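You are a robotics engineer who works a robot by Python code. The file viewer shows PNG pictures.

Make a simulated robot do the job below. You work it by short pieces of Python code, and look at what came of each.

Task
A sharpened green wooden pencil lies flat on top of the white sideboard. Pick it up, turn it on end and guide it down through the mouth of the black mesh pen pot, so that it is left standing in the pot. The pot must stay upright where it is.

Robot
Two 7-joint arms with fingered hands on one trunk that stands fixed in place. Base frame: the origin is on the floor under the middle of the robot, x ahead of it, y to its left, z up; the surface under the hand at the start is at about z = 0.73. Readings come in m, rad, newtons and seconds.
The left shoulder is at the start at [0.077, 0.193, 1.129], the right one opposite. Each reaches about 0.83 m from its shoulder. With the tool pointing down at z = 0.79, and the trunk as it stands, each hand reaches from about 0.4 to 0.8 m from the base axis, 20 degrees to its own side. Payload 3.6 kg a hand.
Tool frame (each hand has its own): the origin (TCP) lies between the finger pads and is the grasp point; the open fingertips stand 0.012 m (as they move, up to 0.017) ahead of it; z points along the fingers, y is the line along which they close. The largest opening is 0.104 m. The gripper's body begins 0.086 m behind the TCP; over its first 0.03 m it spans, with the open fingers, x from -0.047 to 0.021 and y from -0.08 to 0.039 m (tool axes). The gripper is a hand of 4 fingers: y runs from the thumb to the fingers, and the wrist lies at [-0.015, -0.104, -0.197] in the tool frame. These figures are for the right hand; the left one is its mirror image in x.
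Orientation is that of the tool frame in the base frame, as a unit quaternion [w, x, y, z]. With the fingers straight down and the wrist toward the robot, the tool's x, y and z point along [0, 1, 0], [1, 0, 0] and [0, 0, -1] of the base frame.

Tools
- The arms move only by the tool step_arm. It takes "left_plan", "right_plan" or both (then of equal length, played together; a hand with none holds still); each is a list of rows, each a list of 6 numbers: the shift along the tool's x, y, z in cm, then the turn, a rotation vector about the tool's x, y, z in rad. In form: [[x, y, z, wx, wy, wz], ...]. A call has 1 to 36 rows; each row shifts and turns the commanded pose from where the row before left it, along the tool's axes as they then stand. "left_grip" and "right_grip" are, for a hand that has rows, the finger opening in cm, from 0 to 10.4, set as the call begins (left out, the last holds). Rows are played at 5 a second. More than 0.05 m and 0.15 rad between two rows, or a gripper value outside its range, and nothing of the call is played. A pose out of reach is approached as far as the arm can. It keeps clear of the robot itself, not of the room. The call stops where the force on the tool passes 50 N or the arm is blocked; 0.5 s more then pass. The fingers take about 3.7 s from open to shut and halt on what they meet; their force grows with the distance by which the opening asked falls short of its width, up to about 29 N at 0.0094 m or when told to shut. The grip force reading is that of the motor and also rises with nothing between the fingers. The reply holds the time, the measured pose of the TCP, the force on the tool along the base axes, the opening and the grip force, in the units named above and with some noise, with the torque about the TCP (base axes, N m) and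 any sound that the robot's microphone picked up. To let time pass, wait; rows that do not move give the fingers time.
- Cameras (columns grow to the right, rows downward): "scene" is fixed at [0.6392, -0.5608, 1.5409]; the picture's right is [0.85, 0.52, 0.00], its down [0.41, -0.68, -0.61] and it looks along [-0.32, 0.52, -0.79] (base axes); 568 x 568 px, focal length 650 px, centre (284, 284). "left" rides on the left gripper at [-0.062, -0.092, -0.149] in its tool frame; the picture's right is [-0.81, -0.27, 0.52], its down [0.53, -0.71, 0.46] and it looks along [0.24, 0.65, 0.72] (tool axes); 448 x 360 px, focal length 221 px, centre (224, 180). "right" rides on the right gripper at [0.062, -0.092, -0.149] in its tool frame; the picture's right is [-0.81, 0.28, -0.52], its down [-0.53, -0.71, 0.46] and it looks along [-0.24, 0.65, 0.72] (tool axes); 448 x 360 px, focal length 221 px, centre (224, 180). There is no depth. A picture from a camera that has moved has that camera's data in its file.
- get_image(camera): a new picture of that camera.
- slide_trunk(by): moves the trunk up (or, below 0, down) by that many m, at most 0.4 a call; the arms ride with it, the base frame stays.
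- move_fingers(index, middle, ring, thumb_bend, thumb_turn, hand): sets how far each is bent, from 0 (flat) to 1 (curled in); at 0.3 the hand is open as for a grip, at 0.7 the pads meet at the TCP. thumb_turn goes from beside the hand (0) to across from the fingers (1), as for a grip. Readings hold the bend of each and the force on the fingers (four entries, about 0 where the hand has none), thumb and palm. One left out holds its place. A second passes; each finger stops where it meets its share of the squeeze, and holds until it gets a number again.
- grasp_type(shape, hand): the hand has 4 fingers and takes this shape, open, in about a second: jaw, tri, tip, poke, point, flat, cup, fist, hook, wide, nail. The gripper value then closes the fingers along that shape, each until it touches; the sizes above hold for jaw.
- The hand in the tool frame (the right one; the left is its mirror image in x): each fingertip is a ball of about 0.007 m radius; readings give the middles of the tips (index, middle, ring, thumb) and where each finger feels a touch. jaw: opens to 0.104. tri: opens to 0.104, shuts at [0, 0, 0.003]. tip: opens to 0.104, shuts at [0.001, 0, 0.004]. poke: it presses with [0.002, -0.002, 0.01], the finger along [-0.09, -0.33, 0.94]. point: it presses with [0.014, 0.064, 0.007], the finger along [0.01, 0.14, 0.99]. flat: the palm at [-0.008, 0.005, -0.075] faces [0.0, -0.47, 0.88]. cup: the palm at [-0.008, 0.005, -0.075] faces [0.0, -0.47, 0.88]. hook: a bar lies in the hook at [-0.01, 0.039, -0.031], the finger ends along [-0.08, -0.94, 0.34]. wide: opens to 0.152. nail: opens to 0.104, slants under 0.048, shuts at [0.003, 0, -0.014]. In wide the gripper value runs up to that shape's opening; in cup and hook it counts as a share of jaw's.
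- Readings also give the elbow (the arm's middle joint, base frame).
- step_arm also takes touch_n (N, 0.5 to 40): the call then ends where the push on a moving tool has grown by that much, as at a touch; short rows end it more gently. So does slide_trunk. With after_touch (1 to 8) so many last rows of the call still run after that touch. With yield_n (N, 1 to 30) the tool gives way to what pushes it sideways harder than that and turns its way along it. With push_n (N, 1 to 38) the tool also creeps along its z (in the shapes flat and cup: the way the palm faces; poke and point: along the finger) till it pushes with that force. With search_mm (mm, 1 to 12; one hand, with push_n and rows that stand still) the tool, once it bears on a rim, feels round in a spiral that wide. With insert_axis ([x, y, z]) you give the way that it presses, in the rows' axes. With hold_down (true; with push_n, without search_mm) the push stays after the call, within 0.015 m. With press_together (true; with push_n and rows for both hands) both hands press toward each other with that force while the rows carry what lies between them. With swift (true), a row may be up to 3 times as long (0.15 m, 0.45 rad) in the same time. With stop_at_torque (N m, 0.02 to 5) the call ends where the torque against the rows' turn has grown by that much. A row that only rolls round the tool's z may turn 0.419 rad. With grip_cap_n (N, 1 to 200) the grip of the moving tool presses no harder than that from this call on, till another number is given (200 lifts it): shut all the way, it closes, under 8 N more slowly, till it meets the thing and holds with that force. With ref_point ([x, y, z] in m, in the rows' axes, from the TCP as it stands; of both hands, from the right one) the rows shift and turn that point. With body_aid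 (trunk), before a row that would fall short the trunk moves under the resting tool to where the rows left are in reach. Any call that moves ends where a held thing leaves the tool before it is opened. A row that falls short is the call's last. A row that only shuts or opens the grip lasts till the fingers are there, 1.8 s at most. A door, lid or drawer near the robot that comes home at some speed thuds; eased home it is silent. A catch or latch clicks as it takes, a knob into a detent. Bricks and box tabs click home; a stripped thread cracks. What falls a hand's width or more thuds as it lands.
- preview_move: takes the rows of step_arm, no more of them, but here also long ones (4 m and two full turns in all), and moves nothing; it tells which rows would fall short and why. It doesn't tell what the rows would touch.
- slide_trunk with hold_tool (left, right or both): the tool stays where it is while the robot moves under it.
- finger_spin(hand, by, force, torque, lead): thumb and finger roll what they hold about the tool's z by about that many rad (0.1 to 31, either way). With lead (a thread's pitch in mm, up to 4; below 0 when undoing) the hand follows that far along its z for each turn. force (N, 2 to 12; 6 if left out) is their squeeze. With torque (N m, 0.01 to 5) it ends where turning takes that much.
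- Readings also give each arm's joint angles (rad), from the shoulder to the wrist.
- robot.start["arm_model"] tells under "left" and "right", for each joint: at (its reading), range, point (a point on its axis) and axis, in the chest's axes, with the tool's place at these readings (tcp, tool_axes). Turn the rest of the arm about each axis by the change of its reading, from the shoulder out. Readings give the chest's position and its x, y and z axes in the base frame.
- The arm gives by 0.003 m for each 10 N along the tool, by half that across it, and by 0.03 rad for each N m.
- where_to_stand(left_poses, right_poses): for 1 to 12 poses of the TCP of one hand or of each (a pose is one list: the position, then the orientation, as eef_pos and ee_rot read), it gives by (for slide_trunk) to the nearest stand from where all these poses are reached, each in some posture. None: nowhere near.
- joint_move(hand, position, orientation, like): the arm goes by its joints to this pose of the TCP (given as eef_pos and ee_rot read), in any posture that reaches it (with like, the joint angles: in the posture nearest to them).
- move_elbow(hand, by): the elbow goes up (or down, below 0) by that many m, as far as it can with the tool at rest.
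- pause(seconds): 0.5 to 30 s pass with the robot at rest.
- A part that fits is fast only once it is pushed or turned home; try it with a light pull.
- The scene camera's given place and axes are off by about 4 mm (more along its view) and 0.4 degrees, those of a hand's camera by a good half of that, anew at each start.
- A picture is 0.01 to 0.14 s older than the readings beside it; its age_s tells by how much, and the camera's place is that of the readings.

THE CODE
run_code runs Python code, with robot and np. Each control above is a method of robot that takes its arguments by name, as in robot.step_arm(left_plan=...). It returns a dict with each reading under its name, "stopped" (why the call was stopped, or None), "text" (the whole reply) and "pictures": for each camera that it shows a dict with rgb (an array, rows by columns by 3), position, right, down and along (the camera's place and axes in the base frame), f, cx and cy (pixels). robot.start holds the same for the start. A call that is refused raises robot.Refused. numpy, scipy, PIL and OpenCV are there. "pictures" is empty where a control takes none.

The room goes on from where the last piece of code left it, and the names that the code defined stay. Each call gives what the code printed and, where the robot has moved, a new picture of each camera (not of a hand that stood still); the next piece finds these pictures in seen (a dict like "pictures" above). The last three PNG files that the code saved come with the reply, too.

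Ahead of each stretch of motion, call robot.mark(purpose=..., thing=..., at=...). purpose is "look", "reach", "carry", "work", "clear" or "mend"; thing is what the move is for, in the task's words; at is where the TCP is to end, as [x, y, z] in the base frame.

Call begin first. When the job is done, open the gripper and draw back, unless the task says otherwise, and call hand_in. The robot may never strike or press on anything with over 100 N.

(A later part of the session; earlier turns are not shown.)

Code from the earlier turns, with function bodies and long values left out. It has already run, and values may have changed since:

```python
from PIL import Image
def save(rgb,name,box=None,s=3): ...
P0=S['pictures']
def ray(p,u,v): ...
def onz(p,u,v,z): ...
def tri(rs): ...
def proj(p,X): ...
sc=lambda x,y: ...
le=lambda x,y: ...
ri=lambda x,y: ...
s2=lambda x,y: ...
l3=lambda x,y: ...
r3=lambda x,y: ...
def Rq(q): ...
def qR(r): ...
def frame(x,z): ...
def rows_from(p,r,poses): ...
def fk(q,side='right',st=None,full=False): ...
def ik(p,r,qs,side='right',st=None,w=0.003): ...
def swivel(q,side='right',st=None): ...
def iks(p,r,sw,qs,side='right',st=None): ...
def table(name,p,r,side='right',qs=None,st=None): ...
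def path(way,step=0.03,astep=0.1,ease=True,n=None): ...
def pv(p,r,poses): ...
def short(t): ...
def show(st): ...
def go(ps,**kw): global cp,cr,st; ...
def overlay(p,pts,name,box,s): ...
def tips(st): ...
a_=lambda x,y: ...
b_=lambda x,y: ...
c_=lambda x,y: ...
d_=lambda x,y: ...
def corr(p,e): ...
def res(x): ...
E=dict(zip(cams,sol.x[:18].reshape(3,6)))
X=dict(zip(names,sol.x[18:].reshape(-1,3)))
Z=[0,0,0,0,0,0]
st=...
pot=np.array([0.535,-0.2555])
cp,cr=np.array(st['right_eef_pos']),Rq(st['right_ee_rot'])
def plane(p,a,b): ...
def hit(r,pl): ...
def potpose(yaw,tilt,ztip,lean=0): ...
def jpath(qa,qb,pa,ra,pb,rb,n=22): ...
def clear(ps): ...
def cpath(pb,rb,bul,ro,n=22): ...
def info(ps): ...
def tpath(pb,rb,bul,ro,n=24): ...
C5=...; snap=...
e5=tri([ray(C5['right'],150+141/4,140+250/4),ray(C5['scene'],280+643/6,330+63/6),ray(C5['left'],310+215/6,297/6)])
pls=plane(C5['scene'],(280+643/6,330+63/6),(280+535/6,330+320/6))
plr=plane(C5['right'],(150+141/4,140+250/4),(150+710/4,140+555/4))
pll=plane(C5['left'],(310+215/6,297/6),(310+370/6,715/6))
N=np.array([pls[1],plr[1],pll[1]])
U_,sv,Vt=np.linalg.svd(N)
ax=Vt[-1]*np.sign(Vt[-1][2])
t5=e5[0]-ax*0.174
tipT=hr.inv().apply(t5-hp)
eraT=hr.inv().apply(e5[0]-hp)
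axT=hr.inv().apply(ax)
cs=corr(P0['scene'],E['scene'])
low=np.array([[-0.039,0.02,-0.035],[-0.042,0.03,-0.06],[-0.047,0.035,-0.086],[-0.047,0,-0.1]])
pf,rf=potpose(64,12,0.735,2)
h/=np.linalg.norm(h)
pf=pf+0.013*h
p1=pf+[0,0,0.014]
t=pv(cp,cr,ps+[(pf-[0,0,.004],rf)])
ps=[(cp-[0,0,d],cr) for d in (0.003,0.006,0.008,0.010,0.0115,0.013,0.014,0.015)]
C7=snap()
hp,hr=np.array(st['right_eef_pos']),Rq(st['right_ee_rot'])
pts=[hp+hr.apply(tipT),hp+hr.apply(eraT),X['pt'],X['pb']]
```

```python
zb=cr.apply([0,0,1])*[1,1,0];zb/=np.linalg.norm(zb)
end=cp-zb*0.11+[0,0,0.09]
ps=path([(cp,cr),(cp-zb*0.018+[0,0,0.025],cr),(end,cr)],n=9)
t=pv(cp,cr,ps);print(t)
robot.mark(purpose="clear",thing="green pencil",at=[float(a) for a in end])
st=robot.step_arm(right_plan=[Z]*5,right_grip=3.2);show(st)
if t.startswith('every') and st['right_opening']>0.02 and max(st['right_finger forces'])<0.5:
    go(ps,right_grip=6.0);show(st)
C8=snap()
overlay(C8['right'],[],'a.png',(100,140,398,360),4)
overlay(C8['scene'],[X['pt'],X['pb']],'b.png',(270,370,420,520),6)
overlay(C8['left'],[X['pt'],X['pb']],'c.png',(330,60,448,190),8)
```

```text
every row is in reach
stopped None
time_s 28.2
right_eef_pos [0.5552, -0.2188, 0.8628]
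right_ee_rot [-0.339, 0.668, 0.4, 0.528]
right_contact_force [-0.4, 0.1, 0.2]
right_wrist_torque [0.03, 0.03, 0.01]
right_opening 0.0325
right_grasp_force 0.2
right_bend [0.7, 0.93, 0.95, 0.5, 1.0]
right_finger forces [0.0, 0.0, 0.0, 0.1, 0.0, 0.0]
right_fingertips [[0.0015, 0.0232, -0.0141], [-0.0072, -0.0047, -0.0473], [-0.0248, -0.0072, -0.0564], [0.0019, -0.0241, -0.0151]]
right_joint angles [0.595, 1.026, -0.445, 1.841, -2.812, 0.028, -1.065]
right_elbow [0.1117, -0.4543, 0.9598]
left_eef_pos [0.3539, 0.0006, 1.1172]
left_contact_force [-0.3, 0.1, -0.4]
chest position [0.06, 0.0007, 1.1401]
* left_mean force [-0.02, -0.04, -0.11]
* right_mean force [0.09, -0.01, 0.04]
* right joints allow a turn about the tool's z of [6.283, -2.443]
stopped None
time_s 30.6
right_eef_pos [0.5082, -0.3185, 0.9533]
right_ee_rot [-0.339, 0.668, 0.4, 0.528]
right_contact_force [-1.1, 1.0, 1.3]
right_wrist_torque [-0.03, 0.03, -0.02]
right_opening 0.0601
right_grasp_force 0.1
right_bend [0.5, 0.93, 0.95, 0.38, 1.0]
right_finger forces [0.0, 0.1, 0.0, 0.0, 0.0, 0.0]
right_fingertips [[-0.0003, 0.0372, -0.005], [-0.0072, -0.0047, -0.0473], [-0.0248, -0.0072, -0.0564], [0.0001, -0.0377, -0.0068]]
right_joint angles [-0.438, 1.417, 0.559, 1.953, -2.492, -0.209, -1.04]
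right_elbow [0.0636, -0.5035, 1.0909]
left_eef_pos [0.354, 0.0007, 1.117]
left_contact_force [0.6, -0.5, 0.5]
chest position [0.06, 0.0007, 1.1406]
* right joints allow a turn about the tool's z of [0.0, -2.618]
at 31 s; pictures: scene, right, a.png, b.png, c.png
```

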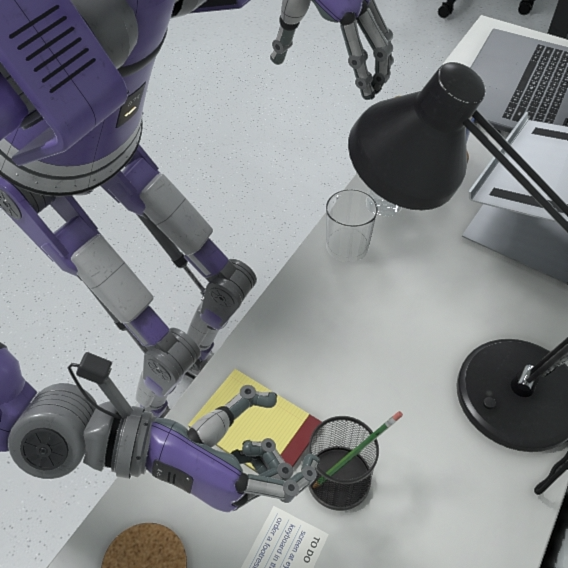

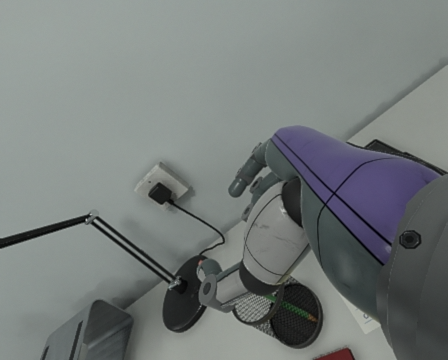

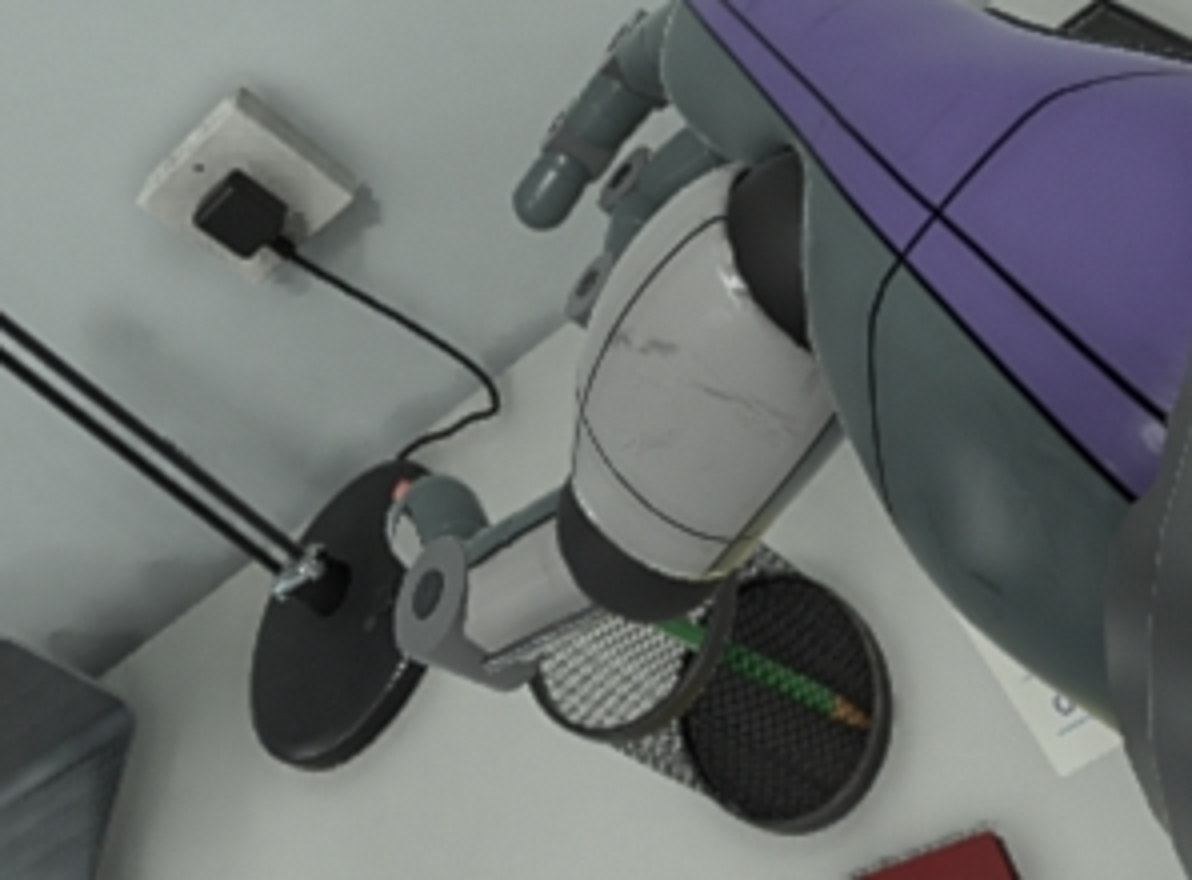

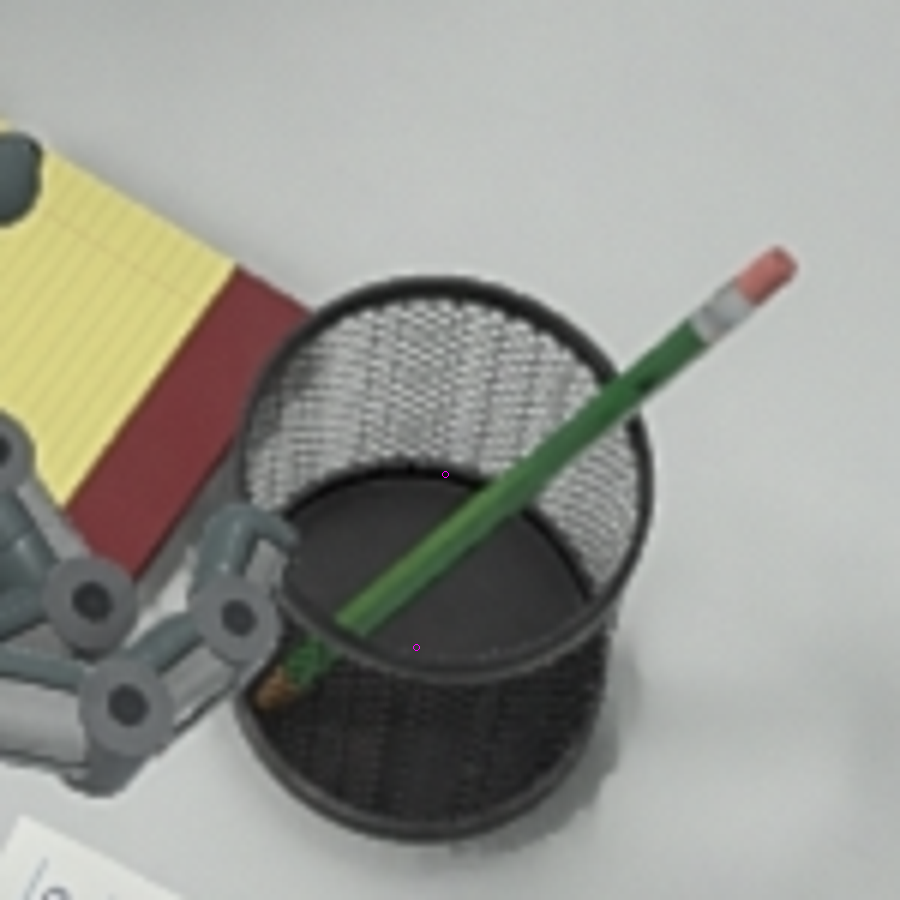

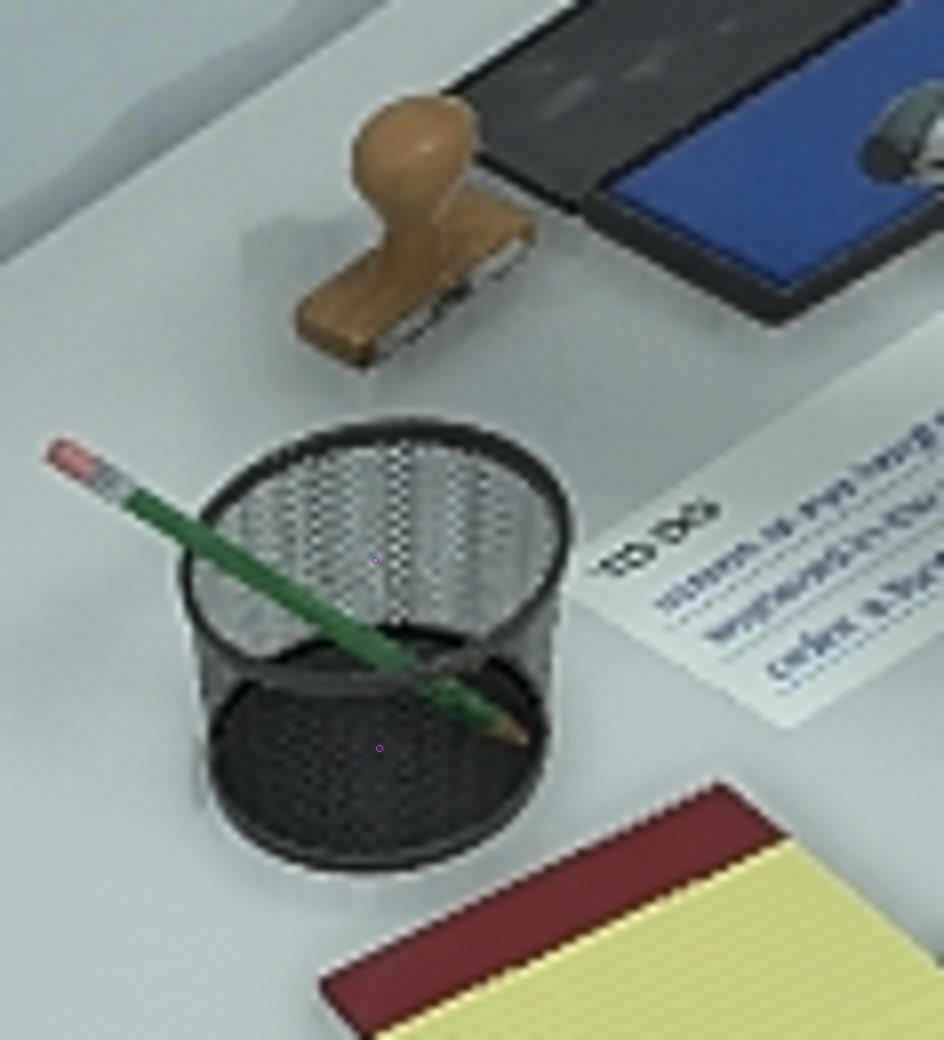

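```python
e8=tri([ray(C8['scene'],270+785/6,370+260/6),ray(C8['left'],330+55/8,60+450/8)]);t8=tri([ray(C8['scene'],270+255/6,370+705/6),ray(C8['left'],330+535/8,60+745/8)])
d=e8[0]-t8[0];print(e8,t8,np.linalg.norm(d),np.degrees(np.arccos(d[2]/np.linalg.norm(d))),np.linalg.norm(t8[0][:2]-pot))
C9=snap()
Image.fromarray(np.hstack([P0['scene']['rgb'],C9['scene']['rgb'],((P0['scene']['rgb'].astype(float)+C9['scene']['rgb'])/2)]).astype('uint8')).save('a.png')
Image.fromarray(np.hstack([P0['left']['rgb'],C9['left']['rgb'],((P0['left']['rgb'].astype(float)+C9['left']['rgb'])/2)]).astype('uint8')).save('b.png')
overlay(C9['scene'],[X['pt'],X['pb']],'c.png',(270,370,420,520),6)
```

```text
(array([ 0.5777, -0.2067,  0.879 ]), [0.0017, 0.0017]) (array([ 0.5127, -0.2833,  0.7393]), [0.0004, 0.0004]) 0.17207164205644115 35.720848327786776 0.03563888325972068
at 31 s; pictures: a.png, b.png, c.png
```

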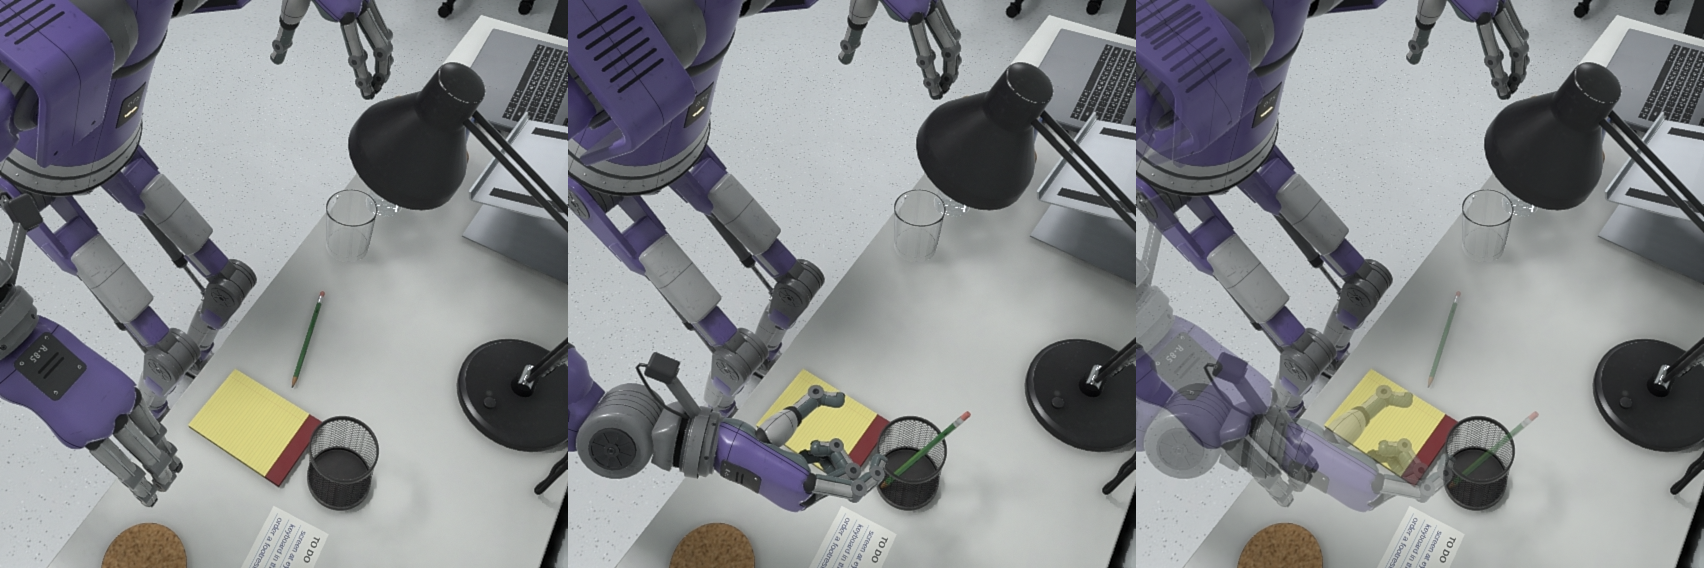

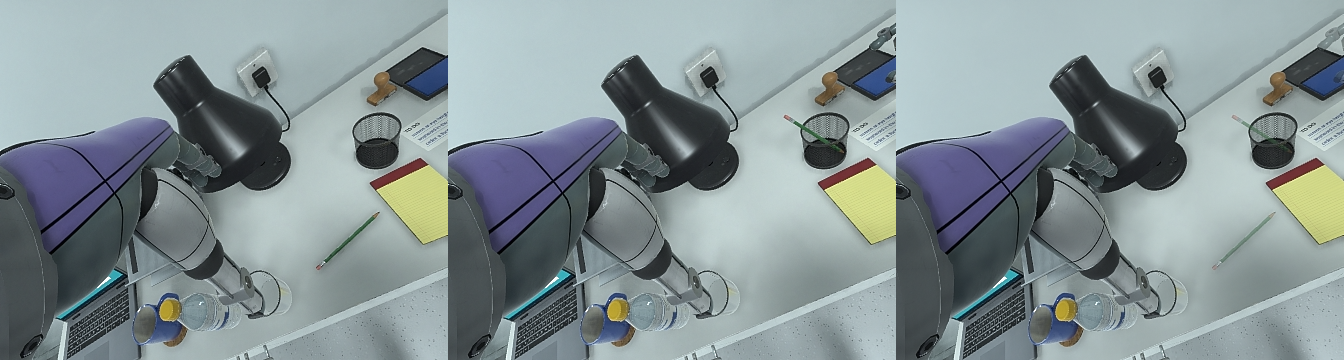

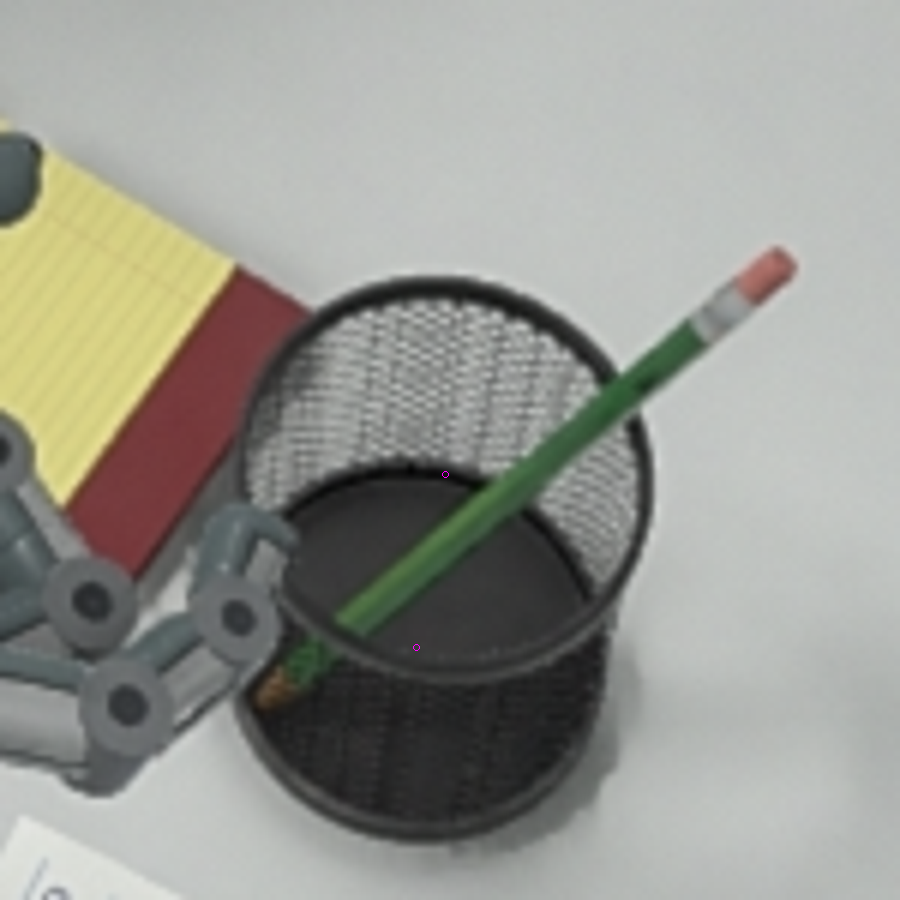

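Request:
hand_in()

```text
Handed in.
```

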